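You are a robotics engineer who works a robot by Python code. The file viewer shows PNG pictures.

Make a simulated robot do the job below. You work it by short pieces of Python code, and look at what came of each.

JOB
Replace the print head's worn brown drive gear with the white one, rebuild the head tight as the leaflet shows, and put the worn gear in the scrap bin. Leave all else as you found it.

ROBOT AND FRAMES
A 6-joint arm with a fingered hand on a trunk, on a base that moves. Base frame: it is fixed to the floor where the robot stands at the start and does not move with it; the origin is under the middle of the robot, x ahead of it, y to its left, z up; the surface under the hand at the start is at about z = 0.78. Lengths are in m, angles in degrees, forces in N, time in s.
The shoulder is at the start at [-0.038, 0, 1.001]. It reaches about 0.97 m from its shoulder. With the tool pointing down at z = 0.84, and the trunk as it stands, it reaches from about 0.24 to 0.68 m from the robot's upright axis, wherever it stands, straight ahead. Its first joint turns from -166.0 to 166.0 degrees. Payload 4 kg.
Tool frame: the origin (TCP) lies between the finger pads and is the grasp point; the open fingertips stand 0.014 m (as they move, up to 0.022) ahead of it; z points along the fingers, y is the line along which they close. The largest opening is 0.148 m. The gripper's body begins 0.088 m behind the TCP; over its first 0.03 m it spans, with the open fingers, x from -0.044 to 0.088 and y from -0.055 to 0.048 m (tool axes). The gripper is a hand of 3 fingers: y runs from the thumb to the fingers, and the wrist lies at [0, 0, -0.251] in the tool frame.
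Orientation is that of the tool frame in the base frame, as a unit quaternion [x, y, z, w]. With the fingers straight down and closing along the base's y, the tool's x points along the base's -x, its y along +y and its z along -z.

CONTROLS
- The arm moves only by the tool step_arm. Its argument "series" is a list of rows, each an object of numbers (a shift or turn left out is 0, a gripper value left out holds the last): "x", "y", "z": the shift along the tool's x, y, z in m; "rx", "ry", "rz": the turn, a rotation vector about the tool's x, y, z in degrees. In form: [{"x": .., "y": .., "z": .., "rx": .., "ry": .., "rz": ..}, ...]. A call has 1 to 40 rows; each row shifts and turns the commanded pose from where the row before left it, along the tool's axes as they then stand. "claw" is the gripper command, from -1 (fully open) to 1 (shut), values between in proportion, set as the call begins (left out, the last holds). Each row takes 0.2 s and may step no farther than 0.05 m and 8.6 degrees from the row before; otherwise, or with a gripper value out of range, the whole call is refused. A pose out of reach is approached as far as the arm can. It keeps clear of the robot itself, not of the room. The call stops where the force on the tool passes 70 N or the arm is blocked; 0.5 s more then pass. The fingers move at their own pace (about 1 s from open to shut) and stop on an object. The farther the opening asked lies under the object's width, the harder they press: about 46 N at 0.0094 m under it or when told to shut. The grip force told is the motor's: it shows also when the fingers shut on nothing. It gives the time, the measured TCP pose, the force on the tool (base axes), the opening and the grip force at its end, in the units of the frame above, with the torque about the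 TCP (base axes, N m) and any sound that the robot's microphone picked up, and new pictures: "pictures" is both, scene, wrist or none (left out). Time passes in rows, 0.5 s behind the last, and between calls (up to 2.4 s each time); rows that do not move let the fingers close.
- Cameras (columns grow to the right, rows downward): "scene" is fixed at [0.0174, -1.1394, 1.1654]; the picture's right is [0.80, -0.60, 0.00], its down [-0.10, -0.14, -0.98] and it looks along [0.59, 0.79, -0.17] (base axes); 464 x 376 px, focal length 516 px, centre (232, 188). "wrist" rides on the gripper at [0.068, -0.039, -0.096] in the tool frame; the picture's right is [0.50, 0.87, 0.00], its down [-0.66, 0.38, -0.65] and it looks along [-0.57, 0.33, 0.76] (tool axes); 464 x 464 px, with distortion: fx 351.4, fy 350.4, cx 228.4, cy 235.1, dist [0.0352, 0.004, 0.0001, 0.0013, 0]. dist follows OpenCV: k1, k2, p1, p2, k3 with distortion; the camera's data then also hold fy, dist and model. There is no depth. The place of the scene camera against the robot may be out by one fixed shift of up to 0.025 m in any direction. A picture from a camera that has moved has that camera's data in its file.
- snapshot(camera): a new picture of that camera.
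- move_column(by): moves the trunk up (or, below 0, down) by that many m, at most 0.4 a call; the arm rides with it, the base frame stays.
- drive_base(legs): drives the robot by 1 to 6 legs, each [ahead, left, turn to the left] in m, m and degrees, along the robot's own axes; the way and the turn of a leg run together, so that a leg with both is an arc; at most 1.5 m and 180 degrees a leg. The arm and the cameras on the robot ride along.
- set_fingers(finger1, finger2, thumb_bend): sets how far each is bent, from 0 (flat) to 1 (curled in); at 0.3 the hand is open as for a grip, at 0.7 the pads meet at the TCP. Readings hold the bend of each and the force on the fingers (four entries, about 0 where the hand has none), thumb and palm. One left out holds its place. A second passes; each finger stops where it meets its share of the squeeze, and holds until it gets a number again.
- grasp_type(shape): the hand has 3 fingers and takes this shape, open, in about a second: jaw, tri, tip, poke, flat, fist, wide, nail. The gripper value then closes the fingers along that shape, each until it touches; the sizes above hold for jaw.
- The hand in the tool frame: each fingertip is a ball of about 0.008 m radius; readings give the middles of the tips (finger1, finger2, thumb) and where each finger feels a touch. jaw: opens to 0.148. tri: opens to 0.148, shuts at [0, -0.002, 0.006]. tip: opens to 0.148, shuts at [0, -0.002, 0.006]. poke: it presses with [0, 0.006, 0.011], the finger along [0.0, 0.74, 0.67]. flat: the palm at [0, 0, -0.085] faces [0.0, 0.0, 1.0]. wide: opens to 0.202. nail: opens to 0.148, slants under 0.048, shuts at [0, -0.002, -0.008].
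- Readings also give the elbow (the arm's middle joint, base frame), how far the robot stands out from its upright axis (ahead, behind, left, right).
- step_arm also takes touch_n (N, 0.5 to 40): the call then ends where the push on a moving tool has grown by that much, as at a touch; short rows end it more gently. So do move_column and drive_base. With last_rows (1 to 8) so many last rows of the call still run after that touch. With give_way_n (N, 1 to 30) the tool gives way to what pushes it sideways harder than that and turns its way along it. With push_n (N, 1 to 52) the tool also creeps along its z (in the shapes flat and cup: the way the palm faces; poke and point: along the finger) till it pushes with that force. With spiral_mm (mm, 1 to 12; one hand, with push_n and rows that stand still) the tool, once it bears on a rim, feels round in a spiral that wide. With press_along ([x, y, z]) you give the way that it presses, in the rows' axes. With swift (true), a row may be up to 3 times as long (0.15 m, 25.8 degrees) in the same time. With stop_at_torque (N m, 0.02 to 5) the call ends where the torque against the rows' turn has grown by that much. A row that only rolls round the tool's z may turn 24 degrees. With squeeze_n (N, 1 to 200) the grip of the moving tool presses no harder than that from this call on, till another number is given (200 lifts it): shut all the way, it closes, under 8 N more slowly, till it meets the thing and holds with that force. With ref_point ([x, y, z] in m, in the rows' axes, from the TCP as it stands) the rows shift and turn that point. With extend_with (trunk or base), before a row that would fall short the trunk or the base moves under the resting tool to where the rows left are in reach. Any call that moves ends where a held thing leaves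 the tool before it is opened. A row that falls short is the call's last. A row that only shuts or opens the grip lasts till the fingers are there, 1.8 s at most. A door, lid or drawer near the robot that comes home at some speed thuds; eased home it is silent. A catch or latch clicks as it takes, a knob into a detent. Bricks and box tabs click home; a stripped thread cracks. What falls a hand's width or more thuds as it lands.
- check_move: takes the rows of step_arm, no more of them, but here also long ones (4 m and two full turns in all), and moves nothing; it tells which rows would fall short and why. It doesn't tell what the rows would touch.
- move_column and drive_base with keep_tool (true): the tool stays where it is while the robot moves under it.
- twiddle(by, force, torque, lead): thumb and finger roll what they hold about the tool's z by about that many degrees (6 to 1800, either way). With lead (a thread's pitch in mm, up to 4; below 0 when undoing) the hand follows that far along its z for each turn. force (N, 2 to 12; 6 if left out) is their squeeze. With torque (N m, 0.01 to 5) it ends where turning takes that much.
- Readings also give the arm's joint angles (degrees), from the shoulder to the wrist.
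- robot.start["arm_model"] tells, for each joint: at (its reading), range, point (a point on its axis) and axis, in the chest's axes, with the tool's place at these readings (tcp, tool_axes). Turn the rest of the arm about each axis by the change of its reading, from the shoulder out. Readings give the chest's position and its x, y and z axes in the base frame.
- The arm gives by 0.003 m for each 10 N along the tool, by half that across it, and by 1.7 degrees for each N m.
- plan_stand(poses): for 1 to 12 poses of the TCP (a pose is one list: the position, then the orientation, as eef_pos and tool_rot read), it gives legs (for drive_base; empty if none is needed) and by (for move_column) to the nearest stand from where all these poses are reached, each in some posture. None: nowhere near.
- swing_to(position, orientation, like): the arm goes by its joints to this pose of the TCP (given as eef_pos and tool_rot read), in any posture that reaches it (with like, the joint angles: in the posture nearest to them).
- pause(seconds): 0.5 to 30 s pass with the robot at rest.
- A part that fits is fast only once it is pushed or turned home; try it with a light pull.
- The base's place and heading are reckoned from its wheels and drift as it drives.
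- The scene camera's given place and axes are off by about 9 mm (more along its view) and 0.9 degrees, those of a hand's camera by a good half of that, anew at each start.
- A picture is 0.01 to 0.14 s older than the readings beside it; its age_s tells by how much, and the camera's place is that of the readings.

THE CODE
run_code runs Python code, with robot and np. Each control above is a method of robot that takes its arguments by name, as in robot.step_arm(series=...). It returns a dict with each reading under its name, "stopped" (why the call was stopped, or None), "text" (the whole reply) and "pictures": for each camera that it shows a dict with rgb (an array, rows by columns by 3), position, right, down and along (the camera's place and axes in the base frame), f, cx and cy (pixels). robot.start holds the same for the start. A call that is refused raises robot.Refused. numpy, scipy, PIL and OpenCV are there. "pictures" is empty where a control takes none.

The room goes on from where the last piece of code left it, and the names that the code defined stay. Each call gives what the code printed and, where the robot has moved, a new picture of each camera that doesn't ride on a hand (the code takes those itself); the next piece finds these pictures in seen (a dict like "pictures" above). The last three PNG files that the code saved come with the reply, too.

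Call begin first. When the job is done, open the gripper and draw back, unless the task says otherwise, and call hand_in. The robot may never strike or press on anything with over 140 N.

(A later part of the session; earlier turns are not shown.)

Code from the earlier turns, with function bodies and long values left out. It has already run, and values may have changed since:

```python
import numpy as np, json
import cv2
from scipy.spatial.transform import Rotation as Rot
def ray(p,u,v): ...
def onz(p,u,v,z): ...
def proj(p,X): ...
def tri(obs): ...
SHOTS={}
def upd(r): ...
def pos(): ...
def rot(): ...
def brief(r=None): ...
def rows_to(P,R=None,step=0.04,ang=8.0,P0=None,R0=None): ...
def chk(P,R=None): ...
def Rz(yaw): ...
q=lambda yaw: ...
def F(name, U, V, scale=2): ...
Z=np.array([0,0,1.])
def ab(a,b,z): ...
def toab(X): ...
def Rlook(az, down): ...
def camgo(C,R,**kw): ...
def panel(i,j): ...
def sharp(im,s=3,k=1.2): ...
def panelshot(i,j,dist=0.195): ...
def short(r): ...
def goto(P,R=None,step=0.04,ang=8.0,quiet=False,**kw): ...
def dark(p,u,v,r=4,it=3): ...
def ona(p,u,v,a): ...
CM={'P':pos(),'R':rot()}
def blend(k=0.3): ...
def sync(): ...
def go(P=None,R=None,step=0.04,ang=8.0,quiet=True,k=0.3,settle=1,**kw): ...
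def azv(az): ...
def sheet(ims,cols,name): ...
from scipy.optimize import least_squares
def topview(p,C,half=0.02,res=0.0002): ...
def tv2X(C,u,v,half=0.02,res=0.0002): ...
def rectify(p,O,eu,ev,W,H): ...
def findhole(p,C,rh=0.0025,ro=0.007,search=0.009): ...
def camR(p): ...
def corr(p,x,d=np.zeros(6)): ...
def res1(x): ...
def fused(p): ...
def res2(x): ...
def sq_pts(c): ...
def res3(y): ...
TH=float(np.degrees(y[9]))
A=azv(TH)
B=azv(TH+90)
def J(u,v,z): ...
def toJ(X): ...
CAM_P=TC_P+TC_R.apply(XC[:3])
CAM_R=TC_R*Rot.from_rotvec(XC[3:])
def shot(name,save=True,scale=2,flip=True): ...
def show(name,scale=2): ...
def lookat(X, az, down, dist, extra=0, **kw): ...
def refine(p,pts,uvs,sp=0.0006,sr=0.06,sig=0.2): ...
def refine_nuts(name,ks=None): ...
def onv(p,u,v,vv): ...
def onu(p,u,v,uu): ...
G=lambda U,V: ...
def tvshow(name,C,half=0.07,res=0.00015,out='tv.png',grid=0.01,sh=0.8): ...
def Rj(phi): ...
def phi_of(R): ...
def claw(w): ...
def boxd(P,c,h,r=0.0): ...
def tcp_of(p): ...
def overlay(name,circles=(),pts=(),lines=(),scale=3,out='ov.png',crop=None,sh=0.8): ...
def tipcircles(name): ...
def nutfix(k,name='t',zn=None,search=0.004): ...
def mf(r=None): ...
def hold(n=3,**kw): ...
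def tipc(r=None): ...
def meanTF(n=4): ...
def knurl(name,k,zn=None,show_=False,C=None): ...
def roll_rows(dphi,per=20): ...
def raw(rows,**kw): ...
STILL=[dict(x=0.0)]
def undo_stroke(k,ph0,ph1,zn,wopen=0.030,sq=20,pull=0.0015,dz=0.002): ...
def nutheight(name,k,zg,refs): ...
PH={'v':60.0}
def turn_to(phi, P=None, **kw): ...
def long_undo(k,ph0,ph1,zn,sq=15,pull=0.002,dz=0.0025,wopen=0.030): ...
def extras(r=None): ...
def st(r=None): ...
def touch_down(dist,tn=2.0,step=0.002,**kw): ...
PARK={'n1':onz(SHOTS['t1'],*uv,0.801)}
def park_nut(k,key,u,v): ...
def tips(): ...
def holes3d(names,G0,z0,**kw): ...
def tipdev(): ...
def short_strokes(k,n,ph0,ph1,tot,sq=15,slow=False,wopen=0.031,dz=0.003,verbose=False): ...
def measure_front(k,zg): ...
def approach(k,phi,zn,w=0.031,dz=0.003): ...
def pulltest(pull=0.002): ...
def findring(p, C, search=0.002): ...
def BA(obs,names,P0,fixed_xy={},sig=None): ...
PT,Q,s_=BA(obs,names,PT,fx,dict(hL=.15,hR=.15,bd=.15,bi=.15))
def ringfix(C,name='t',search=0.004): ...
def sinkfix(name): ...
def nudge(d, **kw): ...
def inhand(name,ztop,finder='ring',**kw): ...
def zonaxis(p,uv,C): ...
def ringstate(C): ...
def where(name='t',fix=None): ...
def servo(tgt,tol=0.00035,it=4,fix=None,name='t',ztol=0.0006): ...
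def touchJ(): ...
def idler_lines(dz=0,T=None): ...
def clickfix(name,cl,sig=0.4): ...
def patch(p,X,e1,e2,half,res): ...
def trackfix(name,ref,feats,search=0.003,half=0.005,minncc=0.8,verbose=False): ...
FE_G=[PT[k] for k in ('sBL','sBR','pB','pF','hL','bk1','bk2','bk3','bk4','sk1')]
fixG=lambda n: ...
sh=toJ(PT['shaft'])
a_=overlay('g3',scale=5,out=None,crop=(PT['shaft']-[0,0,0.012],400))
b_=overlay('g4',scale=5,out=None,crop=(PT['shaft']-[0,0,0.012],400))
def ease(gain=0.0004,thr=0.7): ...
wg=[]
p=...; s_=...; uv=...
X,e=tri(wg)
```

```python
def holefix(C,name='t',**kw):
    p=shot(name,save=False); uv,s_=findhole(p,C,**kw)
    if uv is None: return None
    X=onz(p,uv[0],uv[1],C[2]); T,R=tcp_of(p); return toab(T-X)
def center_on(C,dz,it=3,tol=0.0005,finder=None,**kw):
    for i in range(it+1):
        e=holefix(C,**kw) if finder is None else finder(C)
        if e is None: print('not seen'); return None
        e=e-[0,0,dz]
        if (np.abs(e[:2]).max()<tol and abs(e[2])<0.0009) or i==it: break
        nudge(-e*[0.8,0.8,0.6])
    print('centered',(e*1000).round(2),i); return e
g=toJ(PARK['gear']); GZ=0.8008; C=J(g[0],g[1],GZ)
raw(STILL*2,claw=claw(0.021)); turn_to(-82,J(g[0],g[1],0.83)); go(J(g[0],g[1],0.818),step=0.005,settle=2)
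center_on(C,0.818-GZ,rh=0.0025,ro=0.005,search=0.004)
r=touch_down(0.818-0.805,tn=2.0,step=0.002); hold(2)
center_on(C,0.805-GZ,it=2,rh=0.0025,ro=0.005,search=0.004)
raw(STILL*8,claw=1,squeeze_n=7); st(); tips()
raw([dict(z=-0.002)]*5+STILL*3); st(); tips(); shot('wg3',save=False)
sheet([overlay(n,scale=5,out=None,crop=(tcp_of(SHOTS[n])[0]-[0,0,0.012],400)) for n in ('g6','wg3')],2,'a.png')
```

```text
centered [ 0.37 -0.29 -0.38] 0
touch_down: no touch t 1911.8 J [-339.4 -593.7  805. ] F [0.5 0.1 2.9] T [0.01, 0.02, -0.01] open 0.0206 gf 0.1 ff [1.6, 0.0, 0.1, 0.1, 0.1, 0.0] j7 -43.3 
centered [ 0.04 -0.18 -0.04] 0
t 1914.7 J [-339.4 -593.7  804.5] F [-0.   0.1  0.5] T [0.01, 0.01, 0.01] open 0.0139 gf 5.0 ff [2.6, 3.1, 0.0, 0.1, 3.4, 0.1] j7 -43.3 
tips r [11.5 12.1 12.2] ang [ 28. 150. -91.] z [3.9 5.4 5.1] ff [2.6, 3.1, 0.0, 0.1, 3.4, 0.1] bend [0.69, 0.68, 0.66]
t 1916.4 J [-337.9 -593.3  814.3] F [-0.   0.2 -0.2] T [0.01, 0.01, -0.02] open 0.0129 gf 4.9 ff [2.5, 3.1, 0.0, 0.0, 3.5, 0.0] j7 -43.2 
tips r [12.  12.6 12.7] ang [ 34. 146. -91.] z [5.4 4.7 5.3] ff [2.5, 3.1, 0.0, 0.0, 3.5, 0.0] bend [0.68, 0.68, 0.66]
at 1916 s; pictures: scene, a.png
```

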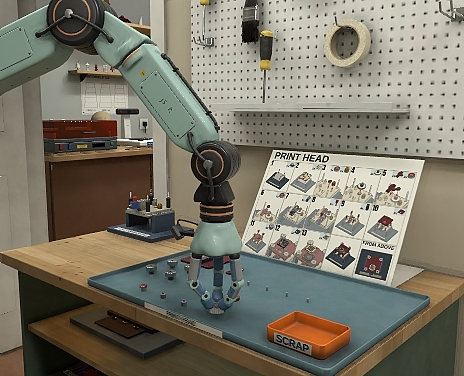

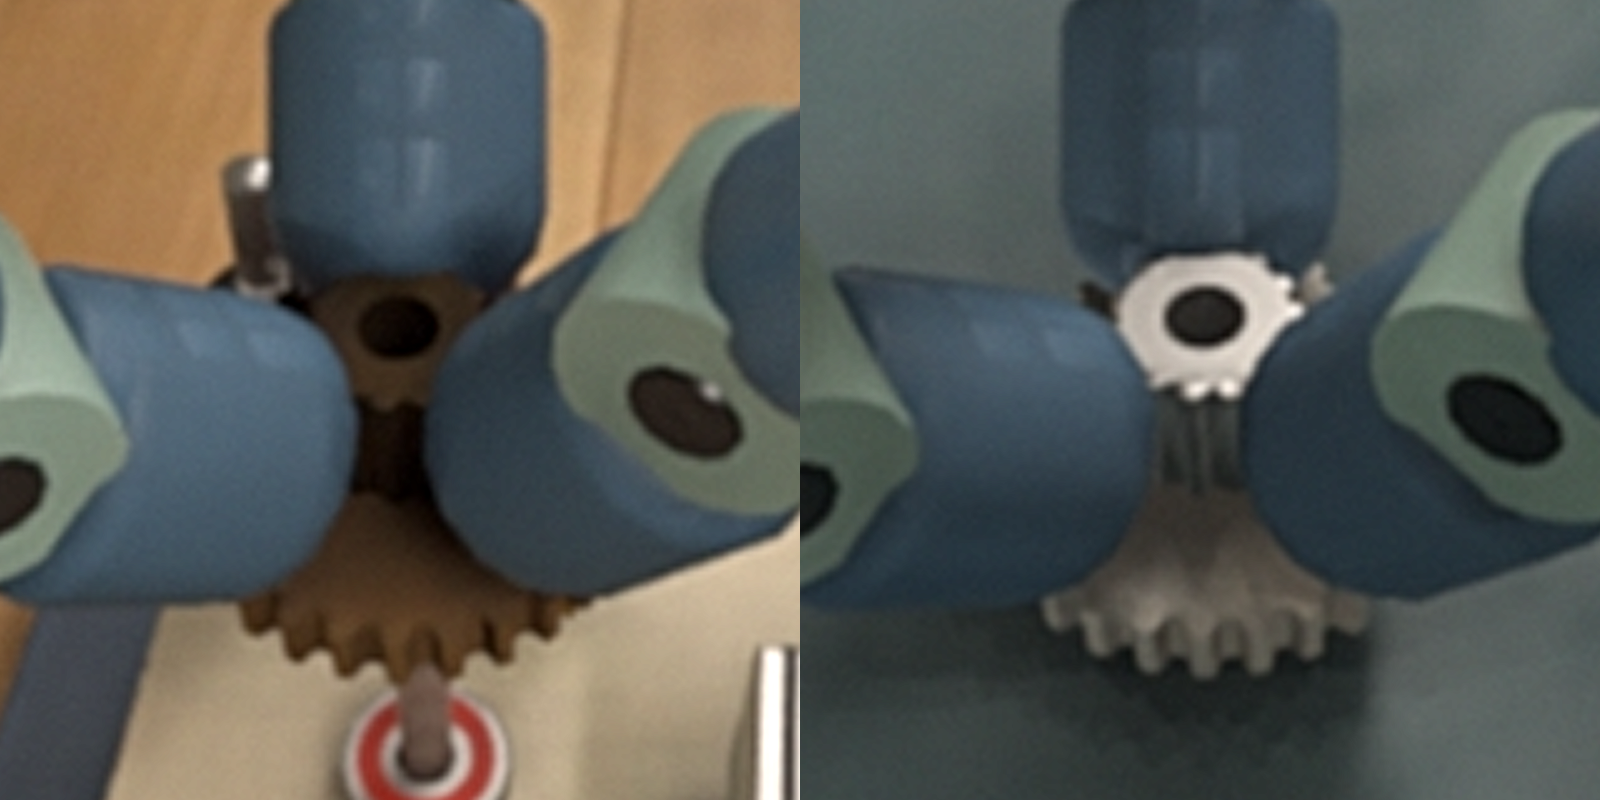

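```python
raw(STILL*6,claw=1,squeeze_n=8); st(); tips()
go(J(g[0],g[1],0.86),step=0.01,settle=0); go(J(-0.28,-0.50,0.93),step=0.02,settle=0); go(J(-0.10,-0.18,0.96),step=0.02,settle=0); go(J(sh[0],sh[1],0.955),step=0.02,settle=1)
go(J(sh[0],sh[1],0.916),step=0.006,settle=2); st(); tips(); print(where('wg4',fixG))
X,d,s_=inhand('wg4',0.0043,'hole',rh=0.0025,ro=0.0045,search=0.003); print(d*1000,toJ(X)*1000,s_)
X0,d0,s_=inhand('g5',0.0047,'hole',rh=0.0025,ro=0.0045,search=0.003); print('brown',d0*1000,toJ(X0)*1000,s_)
def gearov(n,X): return overlay(n,[(X,0.003),(X,0.0063),(X-[0,0,0.0123],0.0168),(X-[0,0,0.0173],0.0168)],scale=6,out=None,crop=(X-[0,0,0.008],400))
sheet([gearov('g5',X0),gearov('wg4',X)],2,'a.png')
```

```text
t 1917.7 J [-337.9 -593.2  814.3] F [-0.   0.  -0.2] T [-0.03, 0.0, -0.02] open 0.013 gf 5.6 ff [3.3, 3.6, 0.0, 0.1, 4.1, 0.0] j7 -43.2 
tips r [12.  12.6 12. ] ang [ 34. 146. -90.] z [5.4 4.7 5.3] ff [3.3, 3.6, 0.0, 0.1, 4.1, 0.0] bend [0.69, 0.68, 0.67]
t 1930.0 J [ 19.4  -8.  916.8] F [ 0.1  0.5 -0.2] T [-0.02, 0.04, 0.03] open 0.0138 gf 5.2 ff [3.4, 3.5, 0.0, 0.0, 4.0, 0.0] j7 29.2 
tips r [12.  12.3 12. ] ang [ 34. 147. -90.] z [5.4 4.4 5.3] ff [3.4, 3.5, 0.0, 0.0, 4.0, 0.0] bend [0.69, 0.68, 0.66]
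(array([ 0.0202, -0.0086,  0.9162]), 5)
[-2.0461  0.815   4.3016] [ 20.233  -10.8023 911.8829] 1.0135086
brown [-0.8784  0.3791  4.7015] [ 19.8068  -9.0204 907.1612] 0.6160865
at 1930 s; pictures: scene, a.png
```

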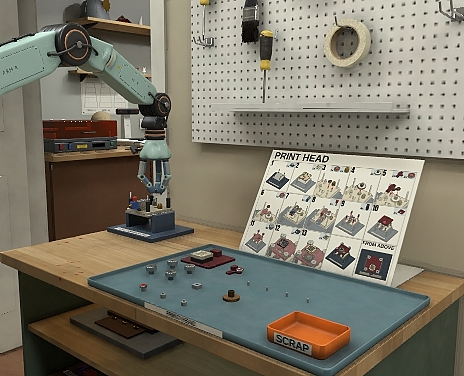

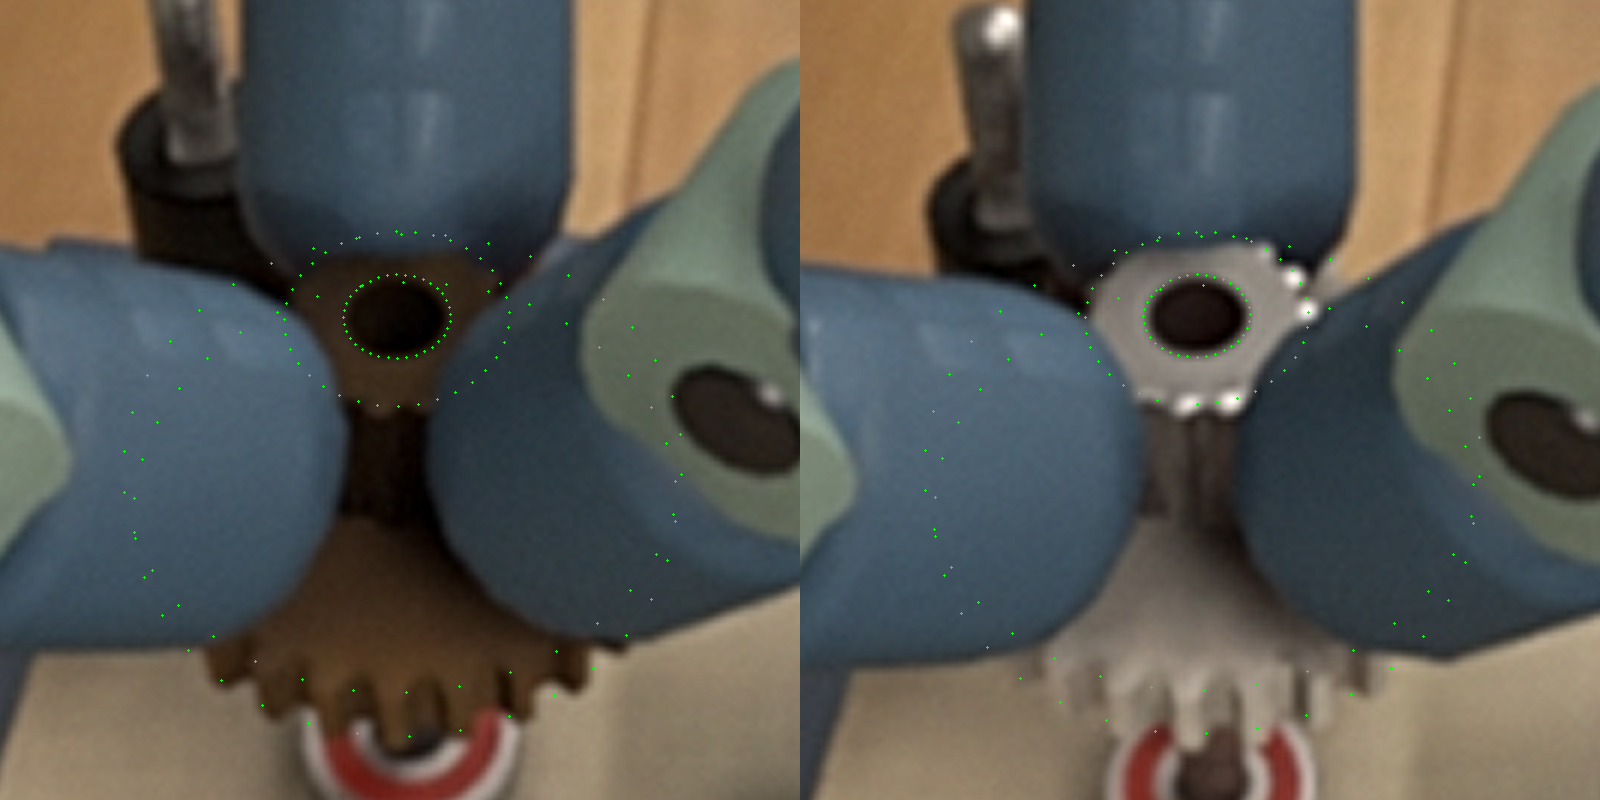

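```python
fixG2=lambda n:trackfix(n,'g5',FE_G)
w=servo([0.01985,-0.0071,0.911],tol=0.0003,it=4,fix=fixG2); print(where('t',fixG))
r=touch_down(0.009,tn=1.5,step=0.001); hold(3); st(); print(where('wg5',fixG)); overlay('wg5',scale=6,crop=(pos()-[0,0,0.012],450));
```

```text
servo [ 18.9   -7.21 911.74] 9 iters 4
(array([ 0.0189, -0.0071,  0.9118]), 6)
touch_down: no touch t 1934.8 J [ 17.9  -7.  903.4] F [-0.4 -1.1 -0.7] T [-0.01, 0.01, 0.0] open 0.0116 gf 5.7 ff [3.6, 3.2, 0.0, 0.0, 3.8, 0.1] j7 29.3 
t 1935.5 J [ 17.9  -6.9 903.3] F [ 0.5 -0.1  0.1] T [0.01, -0.02, 0.02] open 0.0108 gf 5.6 ff [3.4, 3.5, 0.0, 0.1, 4.0, 0.0] j7 29.3 
(array([ 0.0192, -0.0072,  0.9027]), 6)
at 1936 s; pictures: scene, ov.png
```

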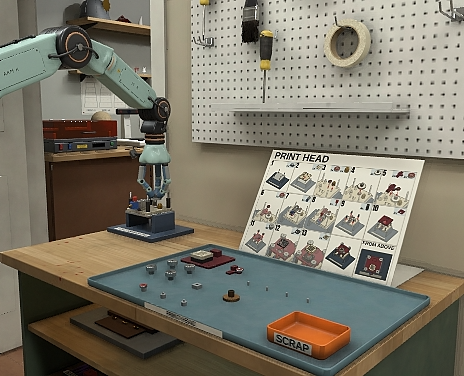

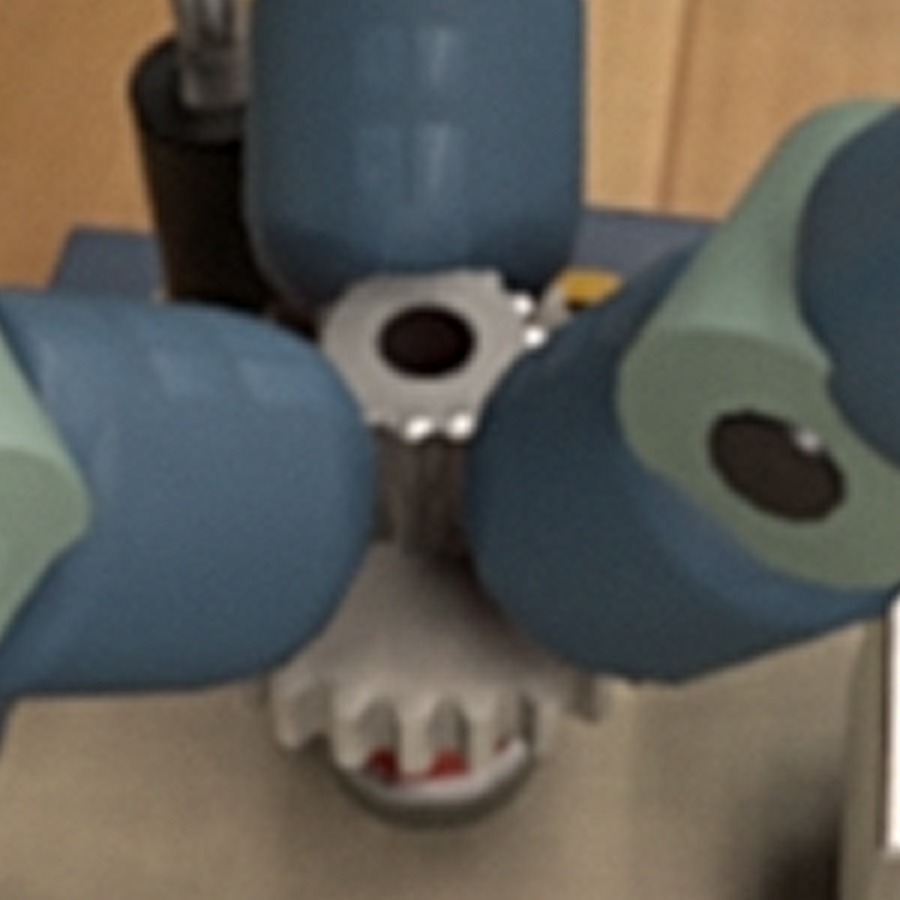

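```python
nudge([0.0005,0,0])
for i in range(7):
    r=touch_down(0.003,tn=1.8,step=0.001); hold(3); w,n=where('wg6',fixG); print('   ',mf().round(1),(w*1000).round(1),n,extras())
    if r['stopped'] or mf()[2]>1.2: break
    ease()
overlay('wg6',scale=6,crop=(pos()-[0,0,0.012],450));
```

```text
touch_down: no touch t 1937.2 J [ 17.9  -7.3 900.1] F [ 0.7 -0.1 -1.7] T [-0.01, 0.01, 0.0] open 0.0111 gf 6.1 ff [3.5, 3.7, 0.0, 0.0, 4.1, 0.0] j7 29.3 
    [ 0.6 -0.3 -0.2] [ 19.3  -7.1 899.8] 6 {}
touch_down: no touch t 1939.0 J [ 20.1  -6.  897.6] F [ 0.1 -0.3  0.1] T [-0.01, -0.01, -0.06] open 0.0111 gf 5.3 ff [3.4, 3.7, 0.0, 0.0, 4.0, 0.0] j7 29.3 
    [ 0.4  0.3 -0.3] [ 19.6  -7.  896.6] 7 {}
touch_down: no touch t 1940.8 J [ 19.3  -6.6 893.1] F [ 0.2  0.7 -0.4] T [0.04, 0.0, -0.01] open 0.0121 gf 5.6 ff [3.5, 3.9, 0.1, 0.0, 4.2, 0.0] j7 29.4 
    [-0.1  0.4  0.1] [ 19.5  -7.  893.4] 8 {}
touch_down: no touch t 1942.5 J [ 19.6  -5.8 891.2] F [ 0.3 -0.1  0.1] T [0.03, 0.0, 0.04] open 0.012 gf 5.9 ff [3.5, 3.2, 0.0, 0.0, 4.0, 0.0] j7 29.4 
    [-0.1  0.1 -0. ] [ 19.6  -6.9 890.3] 8 {}
touch_down: no touch t 1944.3 J [ 19.   -6.1 887.5] F [ 0.3  0.  -0.1] T [0.01, 0.0, -0.03] open 0.012 gf 5.4 ff [3.6, 3.2, 0.0, 0.1, 3.9, 0.0] j7 29.4 
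    [ 0.3 -0.  -0.2] [ 19.6  -6.8 887.4] 8 {}
touch_down: no touch t 1945.9 J [ 19.2  -6.6 884.5] F [-0.1  0.1 -0.5] T [0.01, 0.03, -0.02] open 0.013 gf 5.9 ff [3.1, 3.3, 0.0, 0.1, 4.0, 0.0] j7 29.4 
    [ 0.2 -0.  -0.3] [ 19.6  -6.9 884.6] 10 {}
touch_down: stopped in row 3: the force on the tool changed by t 1948.2 J [ 18.7  -6.4 883. ] F [0.7 0.1 0.7] T [-0.02, 0.0, 0.01] open 0.012 gf 6.1 ff [6.0, 3.9, 0.1, 0.0, 4.3, 0.1] j7 29.3 
    [0.3 0.7 1.1] [ 19.3  -7.2 882.8] 10 {}
at 1949 s; pictures: scene, ov.png
```

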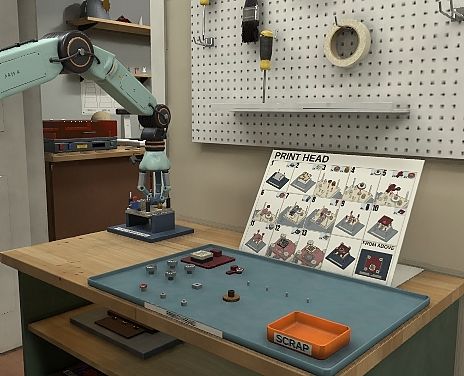

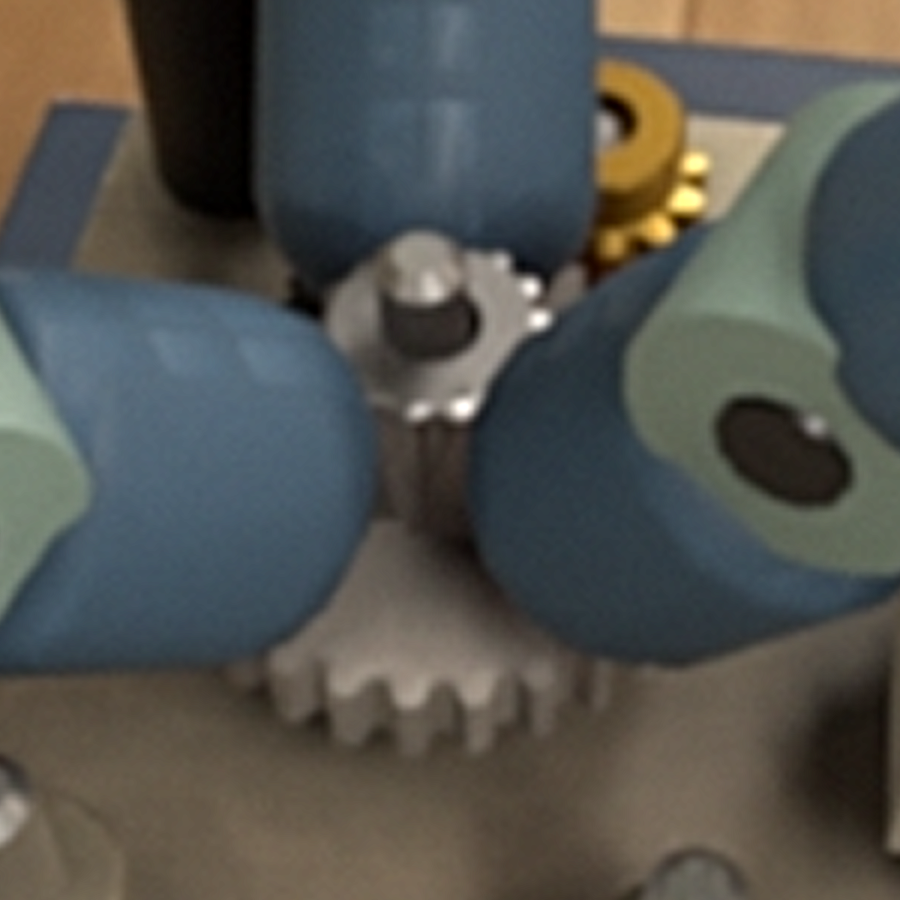

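```python
raw([dict(z=-0.0008)]+STILL); raw(STILL*4,claw=claw(0.019),squeeze_n=7); st()
raw([dict(z=-0.002)]*3+STILL*2); st(); print(where('wg7',fixG))
go(J(0.02,-0.005,0.93),Rj(-85),step=0.008); raw(STILL*3,claw=claw(0.07)); shot('wg8',save=False)
print(trackfix('wg8','g0',[PT[k] for k in ('sBL','sBR','sFL','pB','pF','bk1','bk2')],verbose=True))
Xh=J(0.0199,-0.0076,0.8808)
sheet([gearov('g0',Xh),gearov('wg8',Xh)],2,'a.png')
```

```text
t 1950.9 J [ 18.8  -7.3 884.3] F [0.6 0.  0.1] T [0.0, 0.03, -0.02] open 0.0196 gf 0.1 ff [0.0, 0.1, 0.1, 0.0, 1.3, 0.0] j7 29.3 
t 1952.1 J [ 18.9  -6.9 888.8] F [-0.1  0.1 -0. ] T [0.02, 0.01, -0.02] open 0.0183 gf 0.1 ff [0.0, 0.0, 0.0, 0.0, 0.0, 0.0] j7 29.3 
(array([ 0.0196, -0.0074,  0.8888]), 10)
[0.99, 0.98, 0.99, 0.98, 0.99, 1.0, 0.99] [[-0.5, 0.1], [-0.4, 0.2], [-0.2, 0.0], [0.3, -0.1], [0.5, -0.0], [0.3, -0.1], [0.1, -0.1]]
7
at 1955 s; pictures: scene, a.png
```

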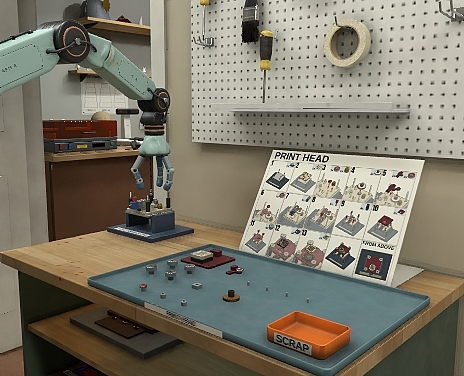

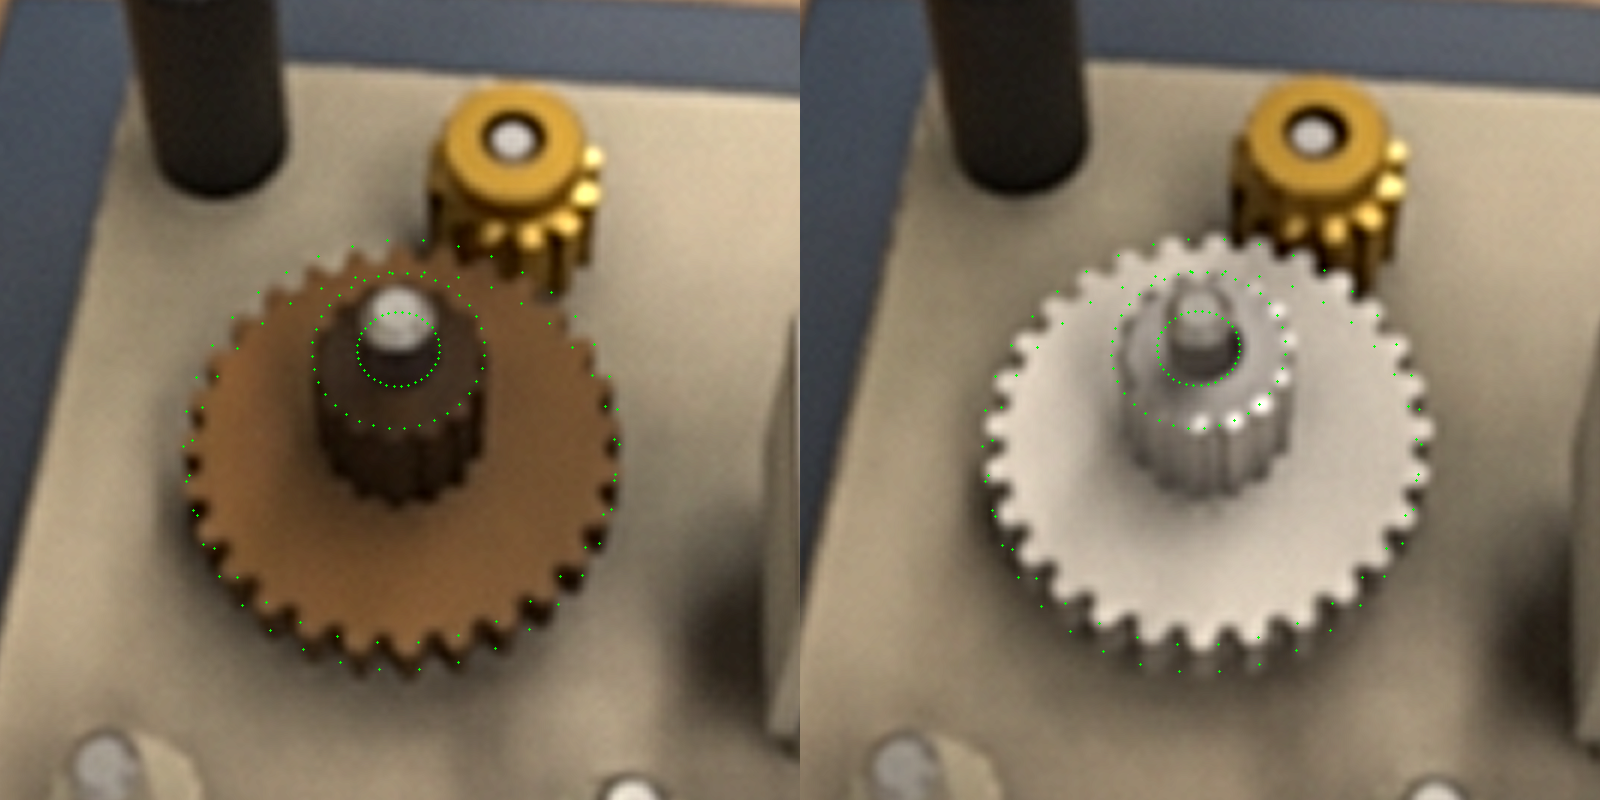

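```python
go(J(0.0,-0.05,0.96),Rj(-60),settle=0); go(J(-0.125,-0.40,0.92),Rj(-30),settle=0); PH['v']=-30
IZ=0.7878
def idler_pose(name,guess=None):
    p=SHOTS[name]; out=[]
    for C in guess:
        uv,s_=findhole(p,C,rh=0.003,ro=0.0055,search=0.004)
        if uv is None:
            return None
        out.append(onz(p,*uv,C[2]))
    return out
go(J(-0.135,-0.455,0.84),claw=claw(0.06),settle=3); shot('ip0',save=False)
gF=onz(*F('id9',672,996,3),IZ); gB=onz(*F('id9',578,813,3),IZ); print(toJ(gF)*1000,toJ(gB)*1000,np.linalg.norm(gF-gB))
uv,s_=findring(SHOTS['ip0'],onz(*F('id9',700,838,3),IZ+0.0046),0.003); print(toJ(onz(SHOTS['ip0'],*uv,IZ+0.0046))*1000,s_)
print(toJ(PARK['idlerTCP'])*1000)
overlay('ip0',[(gF,0.0033),(gB,0.0033)],scale=6,crop=((gF+gB)/2,400));
```

```text
[-143.1491 -450.3498  787.8   ] [-108.7237 -452.2663  787.8   ] 0.03447864479630422
[-123.473  -466.2657  792.4   ] 0.79133093
[-125.2051 -453.0954  804.0001]
at 1960 s; pictures: scene, ov.png
```

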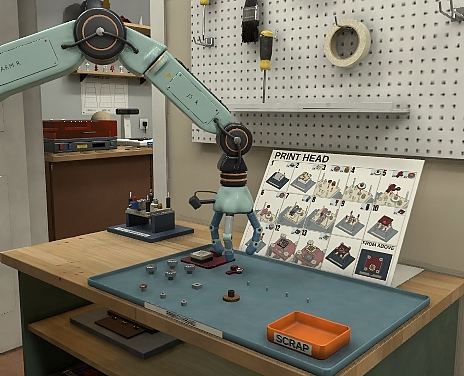

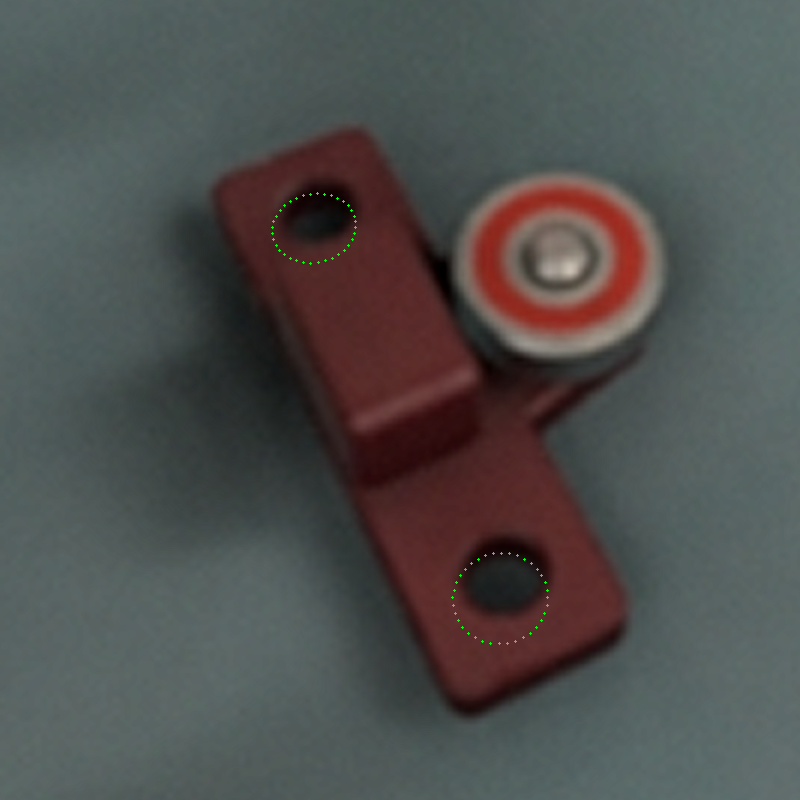

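```python
def cropF(name,C,half,scale,U,V):
    p=SHOTS[name]; c=((463-proj(p,C)[0]+0.5)*scale-0.5).astype(int); x0=int(np.clip(c[0]-half,0,464*scale-2*half)); y0=int(np.clip(c[1]-half,0,464*scale-2*half))
    return F(name,U+x0,V+y0,scale)
cc=(gF+gB)/2
iF=onz(*cropF('ip0',cc,400,6,505,576),IZ); iB=onz(*cropF('ip0',cc,400,6,318,210),IZ)
iR=onz(SHOTS['ip0'],*uv,IZ+0.0046)
iC=[onz(*cropF('ip0',cc,400,6,*a_),IZ) for a_ in [(466,705),(624,612),(216,188)]]
iH=onz(*cropF('ip0',cc,400,6,355,422),IZ+0.0105)
M=(iF+iB)/2; dx=toab(iB-iF); yaw=np.degrees(np.arctan2(dx[1],dx[0])); print(toJ(M)*1000,np.linalg.norm(dx),yaw,toJ(iR)*1000)
FE_I=[iF,iB,iR,iH]+iC
fixI=lambda n:trackfix(n,'ip0',FE_I,half=0.004,minncc=0.75)
m=toJ(M); tgt=np.array([m[0],m[1]+0.0001,0.8040])
raw(STILL*2,claw=claw(0.025),squeeze_n=6)
go(J(m[0],m[1],0.825),Rj(-30+yaw),step=0.008,settle=2); PH['v']=-30+yaw
servo([tgt[0],tgt[1],0.816],tol=0.0004,it=3,fix=fixI,name='ip1')
r=touch_down(0.816-0.8042,tn=2.0,step=0.002); hold(2); print(where('ip2',fixI)); st()
sheet([overlay(n,scale=4,out=None,crop=(tcp_of(SHOTS[n])[0]-[0,0,0.012],400)) for n in ('id2','ip2')],2,'a.png')
```

```text
[-124.6697 -452.3388  787.8   ] 0.03461028041411385 -3.0890114657712746 [-123.473  -466.2657  792.4   ]
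servo [-124.62 -452.34  815.43] 6 iters 2
touch_down: no touch t 1965.6 J [-126.4 -451.3  804.4] F [0.  0.  0.6] T [0.01, 0.02, 0.0] open 0.0246 gf 0.0 ff [0.0, 0.3, 0.0, 0.0, 0.0, 0.0] j7 -65.3 
(array([-0.1248, -0.4522,  0.8041]), 4)
t 1966.1 J [-126.4 -451.3  804.6] F [ 0.3  0.2 -0. ] T [-0.02, -0.01, 0.0] open 0.0246 gf 0.0 ff [0.0, 0.0, 0.0, 0.0, 0.1, 0.1] j7 -65.3
at 1966 s; pictures: scene, a.png
```

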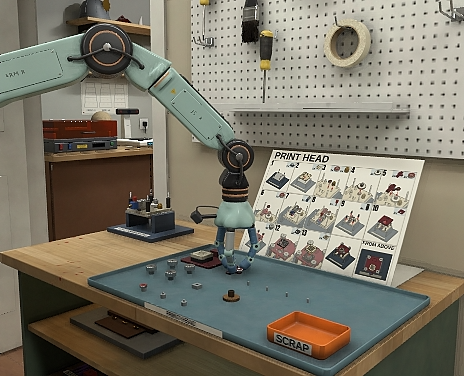

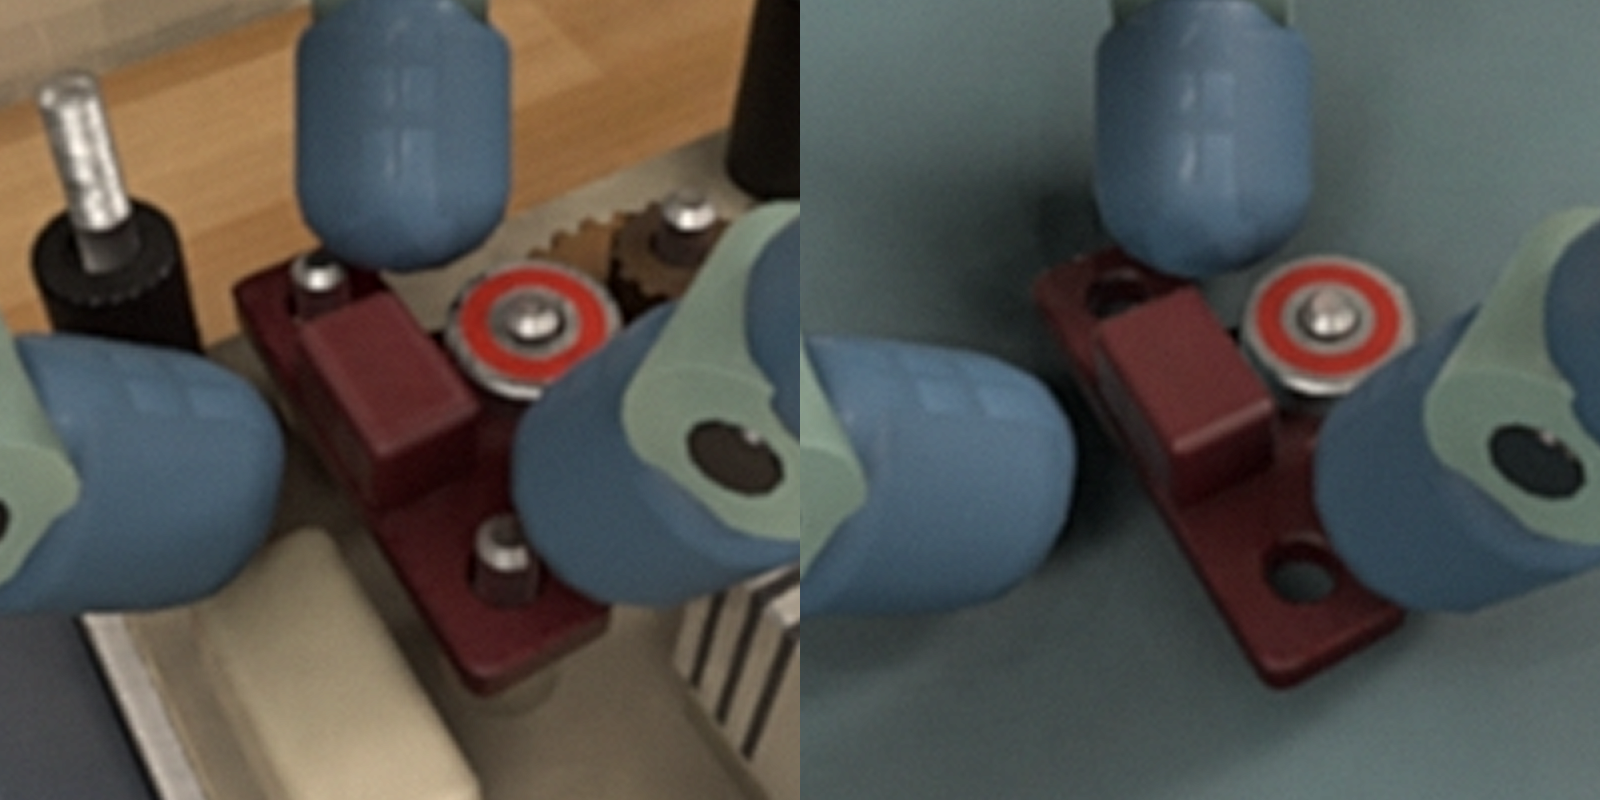

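```python
nudge([0,0,-0.0003])
raw(STILL*8,claw=1,squeeze_n=6); st(); tips(); shot('ip3',save=False)
raw([dict(z=-0.001)]*8+STILL*4); st(); tips(); upd(robot.pause(seconds=1.5)); shot('ip4',save=False)
def fixedcrop(n,scale=4,c=(232,265),h=90):
    im=SHOTS[n]['rgb'][::-1,::-1][c[1]-h:c[1]+h,c[0]-h:c[0]+h]; return sharp(cv2.resize(np.ascontiguousarray(im),None,fx=scale,fy=scale,interpolation=cv2.INTER_CUBIC),scale*1.2,0.8)
sheet([fixedcrop(n,4,(225,270),75) for n in ('id4','ip3','ip4')],3,'a.png')
```

```text
t 1968.8 J [-126.3 -451.5  804.3] F [-0.   0.1  0.7] T [-0.03, 0.01, 0.01] open 0.0125 gf 4.9 ff [4.2, 4.0, 0.0, 0.0, 4.4, 0.0] j7 -65.3 
tips r [14.2 14.4 13. ] ang [ 34. 150. -91.] z [5.9 5.3 5.6] ff [4.2, 4.0, 0.0, 0.0, 4.4, 0.0] bend [0.67, 0.67, 0.67]
t 1971.3 J [-125.4 -451.3  811.9] F [ 0.2 -0.3 -0.4] T [0.04, 0.0, -0.01] open 0.0126 gf 6.3 ff [5.5, 5.0, 0.0, 0.0, 5.0, 0.0] j7 -65.3 
tips r [14.2 14.4 13. ] ang [ 34. 150. -91.] z [5.9 5.3 5.6] ff [5.5, 5.0, 0.0, 0.0, 5.0, 0.0] bend [0.67, 0.67, 0.67]
at 1973 s; pictures: scene, a.png
```

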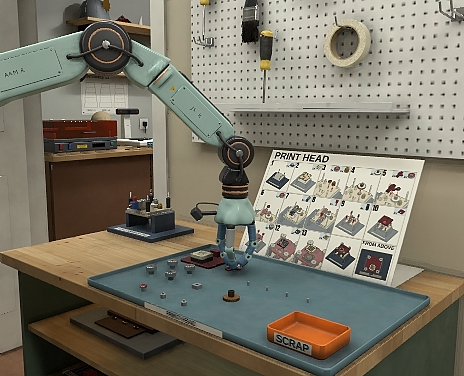

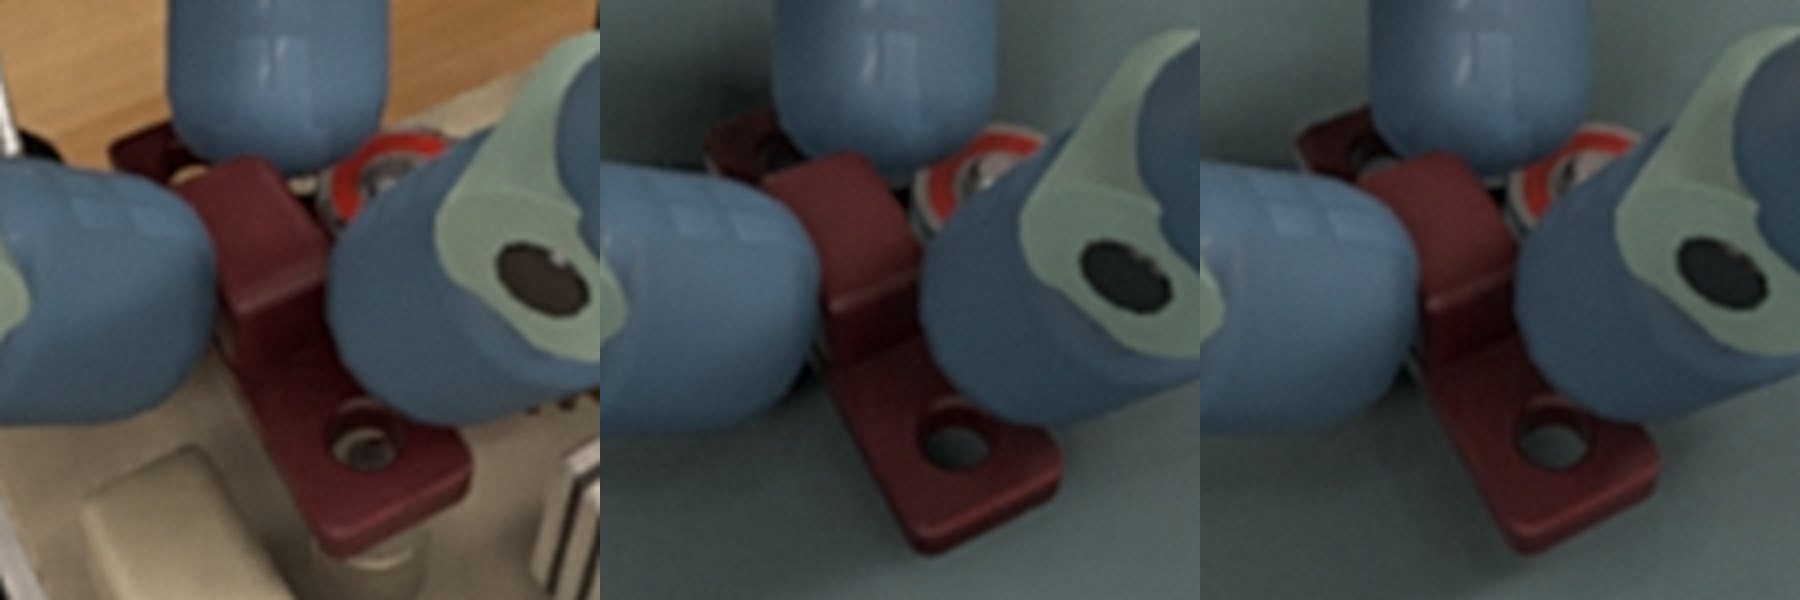

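```python
def toolcam(p):
    q=dict(p); q['position']=CAM_P.copy(); q['right'],q['down'],q['along']=CAM_R.as_matrix().T; return q
# idler model in its own frame (x from front hole to back hole, z up), from picture ip0
ex_=(iB-iF)/np.linalg.norm(iB-iF); ey_=np.cross(Z,ex_); loc=lambda X:np.array([(X-M)@ex_,(X-M)@ey_,(X-M)@Z])
IM=dict(F=loc(iF),B=loc(iB),c0=loc(iC[0]),c1=loc(iC[1]),c2=loc(iC[2]),H=loc(iH),R=loc(iR)); print({k:(v*1000).round(1) for k,v in IM.items()})
def fit_idler(name,ref='ip0',keys_=('F','c0','c1','c2','H'),init=(0,0,-0.016,0),phi=None):
    # template match of idler features, then planar pose + height relative to the TCP (jig axes)
    p=SHOTS[name]; T,R=tcp_of(p); q=SHOTS[ref]; x=np.array(init,float); res=0.00012
    def world(x,L):
        Rr=Rot.from_euler('z',TH+x[3],degrees=True); return T+x[0]*A+x[1]*B+x[2]*Z+Rr.apply(L)
    for it in range(2):
        U=[];Ls=[];cs=[]
        for k in keys_:
            L=IM[k]; half=0.0038 if k=='F' else 0.0025
            Xr=M+L[0]*ex_+L[1]*ey_+L[2]*Z; X=world(x,L); Rr=Rot.from_euler('z',TH+x[3],degrees=True); e1=Rr.apply([1,0,0]); e2=Rr.apply([0,1,0])
            def red(p_,X_,a_,b_,h_):
                n=int(round(2*h_/res)); im=rectify(p_,X_-h_*a_-h_*b_,2*h_*a_,2*h_*b_,n,n).astype(np.float32); return (im[...,0]-im[...,1])/(im.sum(2)+30)+0.0015*im[...,0]
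            t=red(q,Xr,ex_,ey_,half); im=red(p,X,e1,e2,half+0.002); sc=cv2.matchTemplate(im,t,cv2.TM_CCOEFF_NORMED); v,u=np.unravel_index(sc.argmax(),sc.shape); c=(sc.shape[0]-1)/2
            cs.append(round(float(sc.max()),2))
            if sc.max()>0.7: U.append(proj(p,X+(u-c)*res*e1+(v-c)*res*e2)[0]); Ls.append(L)
        s_=least_squares(lambda x:np.r_[((proj(p,world(x,np.array(Ls)))-U)/0.4).ravel(),(x[2]+0.016)/0.0004],x,x_scale=[.001,.001,.001,1],loss='soft_l1'); x=s_.x
    print(name,'offset mm',(x[:3]*1000).round(2),'yaw',x[3].round(2),cs,np.abs(s_.fun).max().round(1)); return x,world
x,_=fit_idler('ip4',init=(0,0.001,-0.016,-3)); x,_=fit_idler('id4',init=(0,0,-0.016,0)); x,_=fit_idler('id5',init=(0,0,-0.016,0))
go(J(m[0],m[1],0.86),step=0.008,settle=0); go(J(-0.10,-0.35,0.93),step=0.015,settle=0); go(J(-0.03,-0.12,0.96),Rj(-30),step=0.015,settle=0); go(J(0.019,0.022,0.955),step=0.015,settle=1); PH['v']=-30
go(J(0.019,0.0215,0.912),step=0.005,settle=2); st(); tips()
for k,uv in dict(sk3=(1350,1108),sk4=(1172,1245)).items(): PT[k]=onz(*F('id2',*uv,3),0.8852)
FE_D=[PT[k] for k in ('sBL','sBR','hL','hR','bk2','bk3','bk4','sk3','sk4')]
print(trackfix('id5','id2',FE_D,verbose=True),toJ(tcp_of(SHOTS['id5'])[0])*1000)
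fixD=lambda n:trackfix(n,'id5',FE_D)
print(where('ip5',fixD)); x,wf=fit_idler('ip5',init=(0,0.001,-0.016,0)); print([(toJ(wf(x,IM[k]))*1000).round(1) for k in 'FB'])
```

```text
{'F': array([-17.3,  -0. ,   0. ]), 'B': array([17.3, -0. ,  0. ]), 'c0': array([-24.3,   6.3,   0. ]), 'c1': array([-23.4,  -6.2,   0. ]), 'c2': array([23. ,  6.5,  0. ]), 'H': array([-7.1,  6.2, 10.5]), 'R': array([  1.9, -13.8,   4.6])}
ip4 offset mm [  0.4    2.   -15.54] yaw -4.96 [0.84, 0.99, 0.99, 0.99, 0.94] 4.8
id4 offset mm [ -0.08   1.76 -15.94] yaw -0.98 [0.76, 0.97, 0.99, 0.55, 0.94] 4.1
id5 offset mm [ -0.25   1.4  -15.86] yaw -2.18 [0.74, 0.97, 0.98, 0.47, 0.94] 3.3
t 1985.5 J [ 20.6  20.5 913.3] F [-0.2 -0.   0.4] T [0.01, -0.01, 0.03] open 0.0122 gf 5.7 ff [5.9, 4.7, 0.0, 0.1, 4.3, 0.1] j7 -19.5 
tips r [13.4 13.7 12.8] ang [ 31. 144. -90.] z [5.  6.4 6.5] ff [5.9, 4.7, 0.0, 0.1, 4.3, 0.1] bend [0.67, 0.67, 0.67]
[0.96, 0.98, 0.99, 0.99, 0.99, 0.9, 0.97] [[0.1, 0.2], [-0.2, 0.3], [-0.2, 0.2], [-0.4, 0.0], [-0.1, -0.6], [0.3, -0.1], [0.4, -0.1]]
7 [ 18.7517  20.6067 903.5239]
(array([0.0211, 0.0197, 0.9128]), 7)
ip5 offset mm [  0.17   1.43 -16.35] yaw -4.22 [0.69, 0.97, 0.93, 0.73, 0.93] 4.6
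[array([  4. ,  22.4, 896.5]), array([ 38.5,  19.8, 896.5])]
at 1986 s; pictures: scene
```

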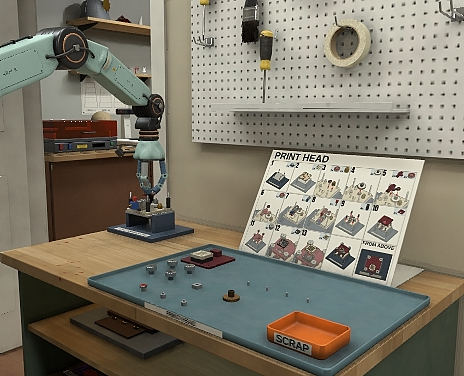

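```python
def idov(n,x,wf,scale=7):
    L=[[wf(x,np.array(a_)/1000) for a_ in [(-24,6.9,0),(23.6,6.9,0),(23.6,-6.9,0),(-24,-6.9,0),(-24,6.9,0)]]]
    return overlay(n,[(wf(x,IM['F']),0.0033),(wf(x,IM['B']),0.0033)],pts=[wf(x,IM[k]) for k in ('c0','c1','c2','H')],lines=L,scale=scale,out=None,crop=(wf(x,np.array([-0.004,0,0])),430))
ims=[]
for n in ('id4','ip5'):
    x,wf=fit_idler(n,keys_=('c0','c1','c2','H'),init=(0,0.001,-0.016,-1)); ims.append(idov(n,x,wf)); print([(toJ(wf(x,IM[k]))*1000).round(1) for k in 'FB'])
sheet(ims,2,'a.png')
```

```text
id4 offset mm [ -0.06   1.62 -15.86] yaw -1.3 [0.97, 0.99, 0.48, 0.94] 3.0
[array([  1.3,  23.9, 884.1]), array([ 35.9,  23.1, 884.1])]
ip5 offset mm [  0.24   1.43 -16.36] yaw -4.25 [0.97, 0.93, 0.73, 0.93] 4.6
[array([  4. ,  22.4, 896.5]), array([ 38.6,  19.8, 896.5])]
at 1986 s; pictures: a.png
```

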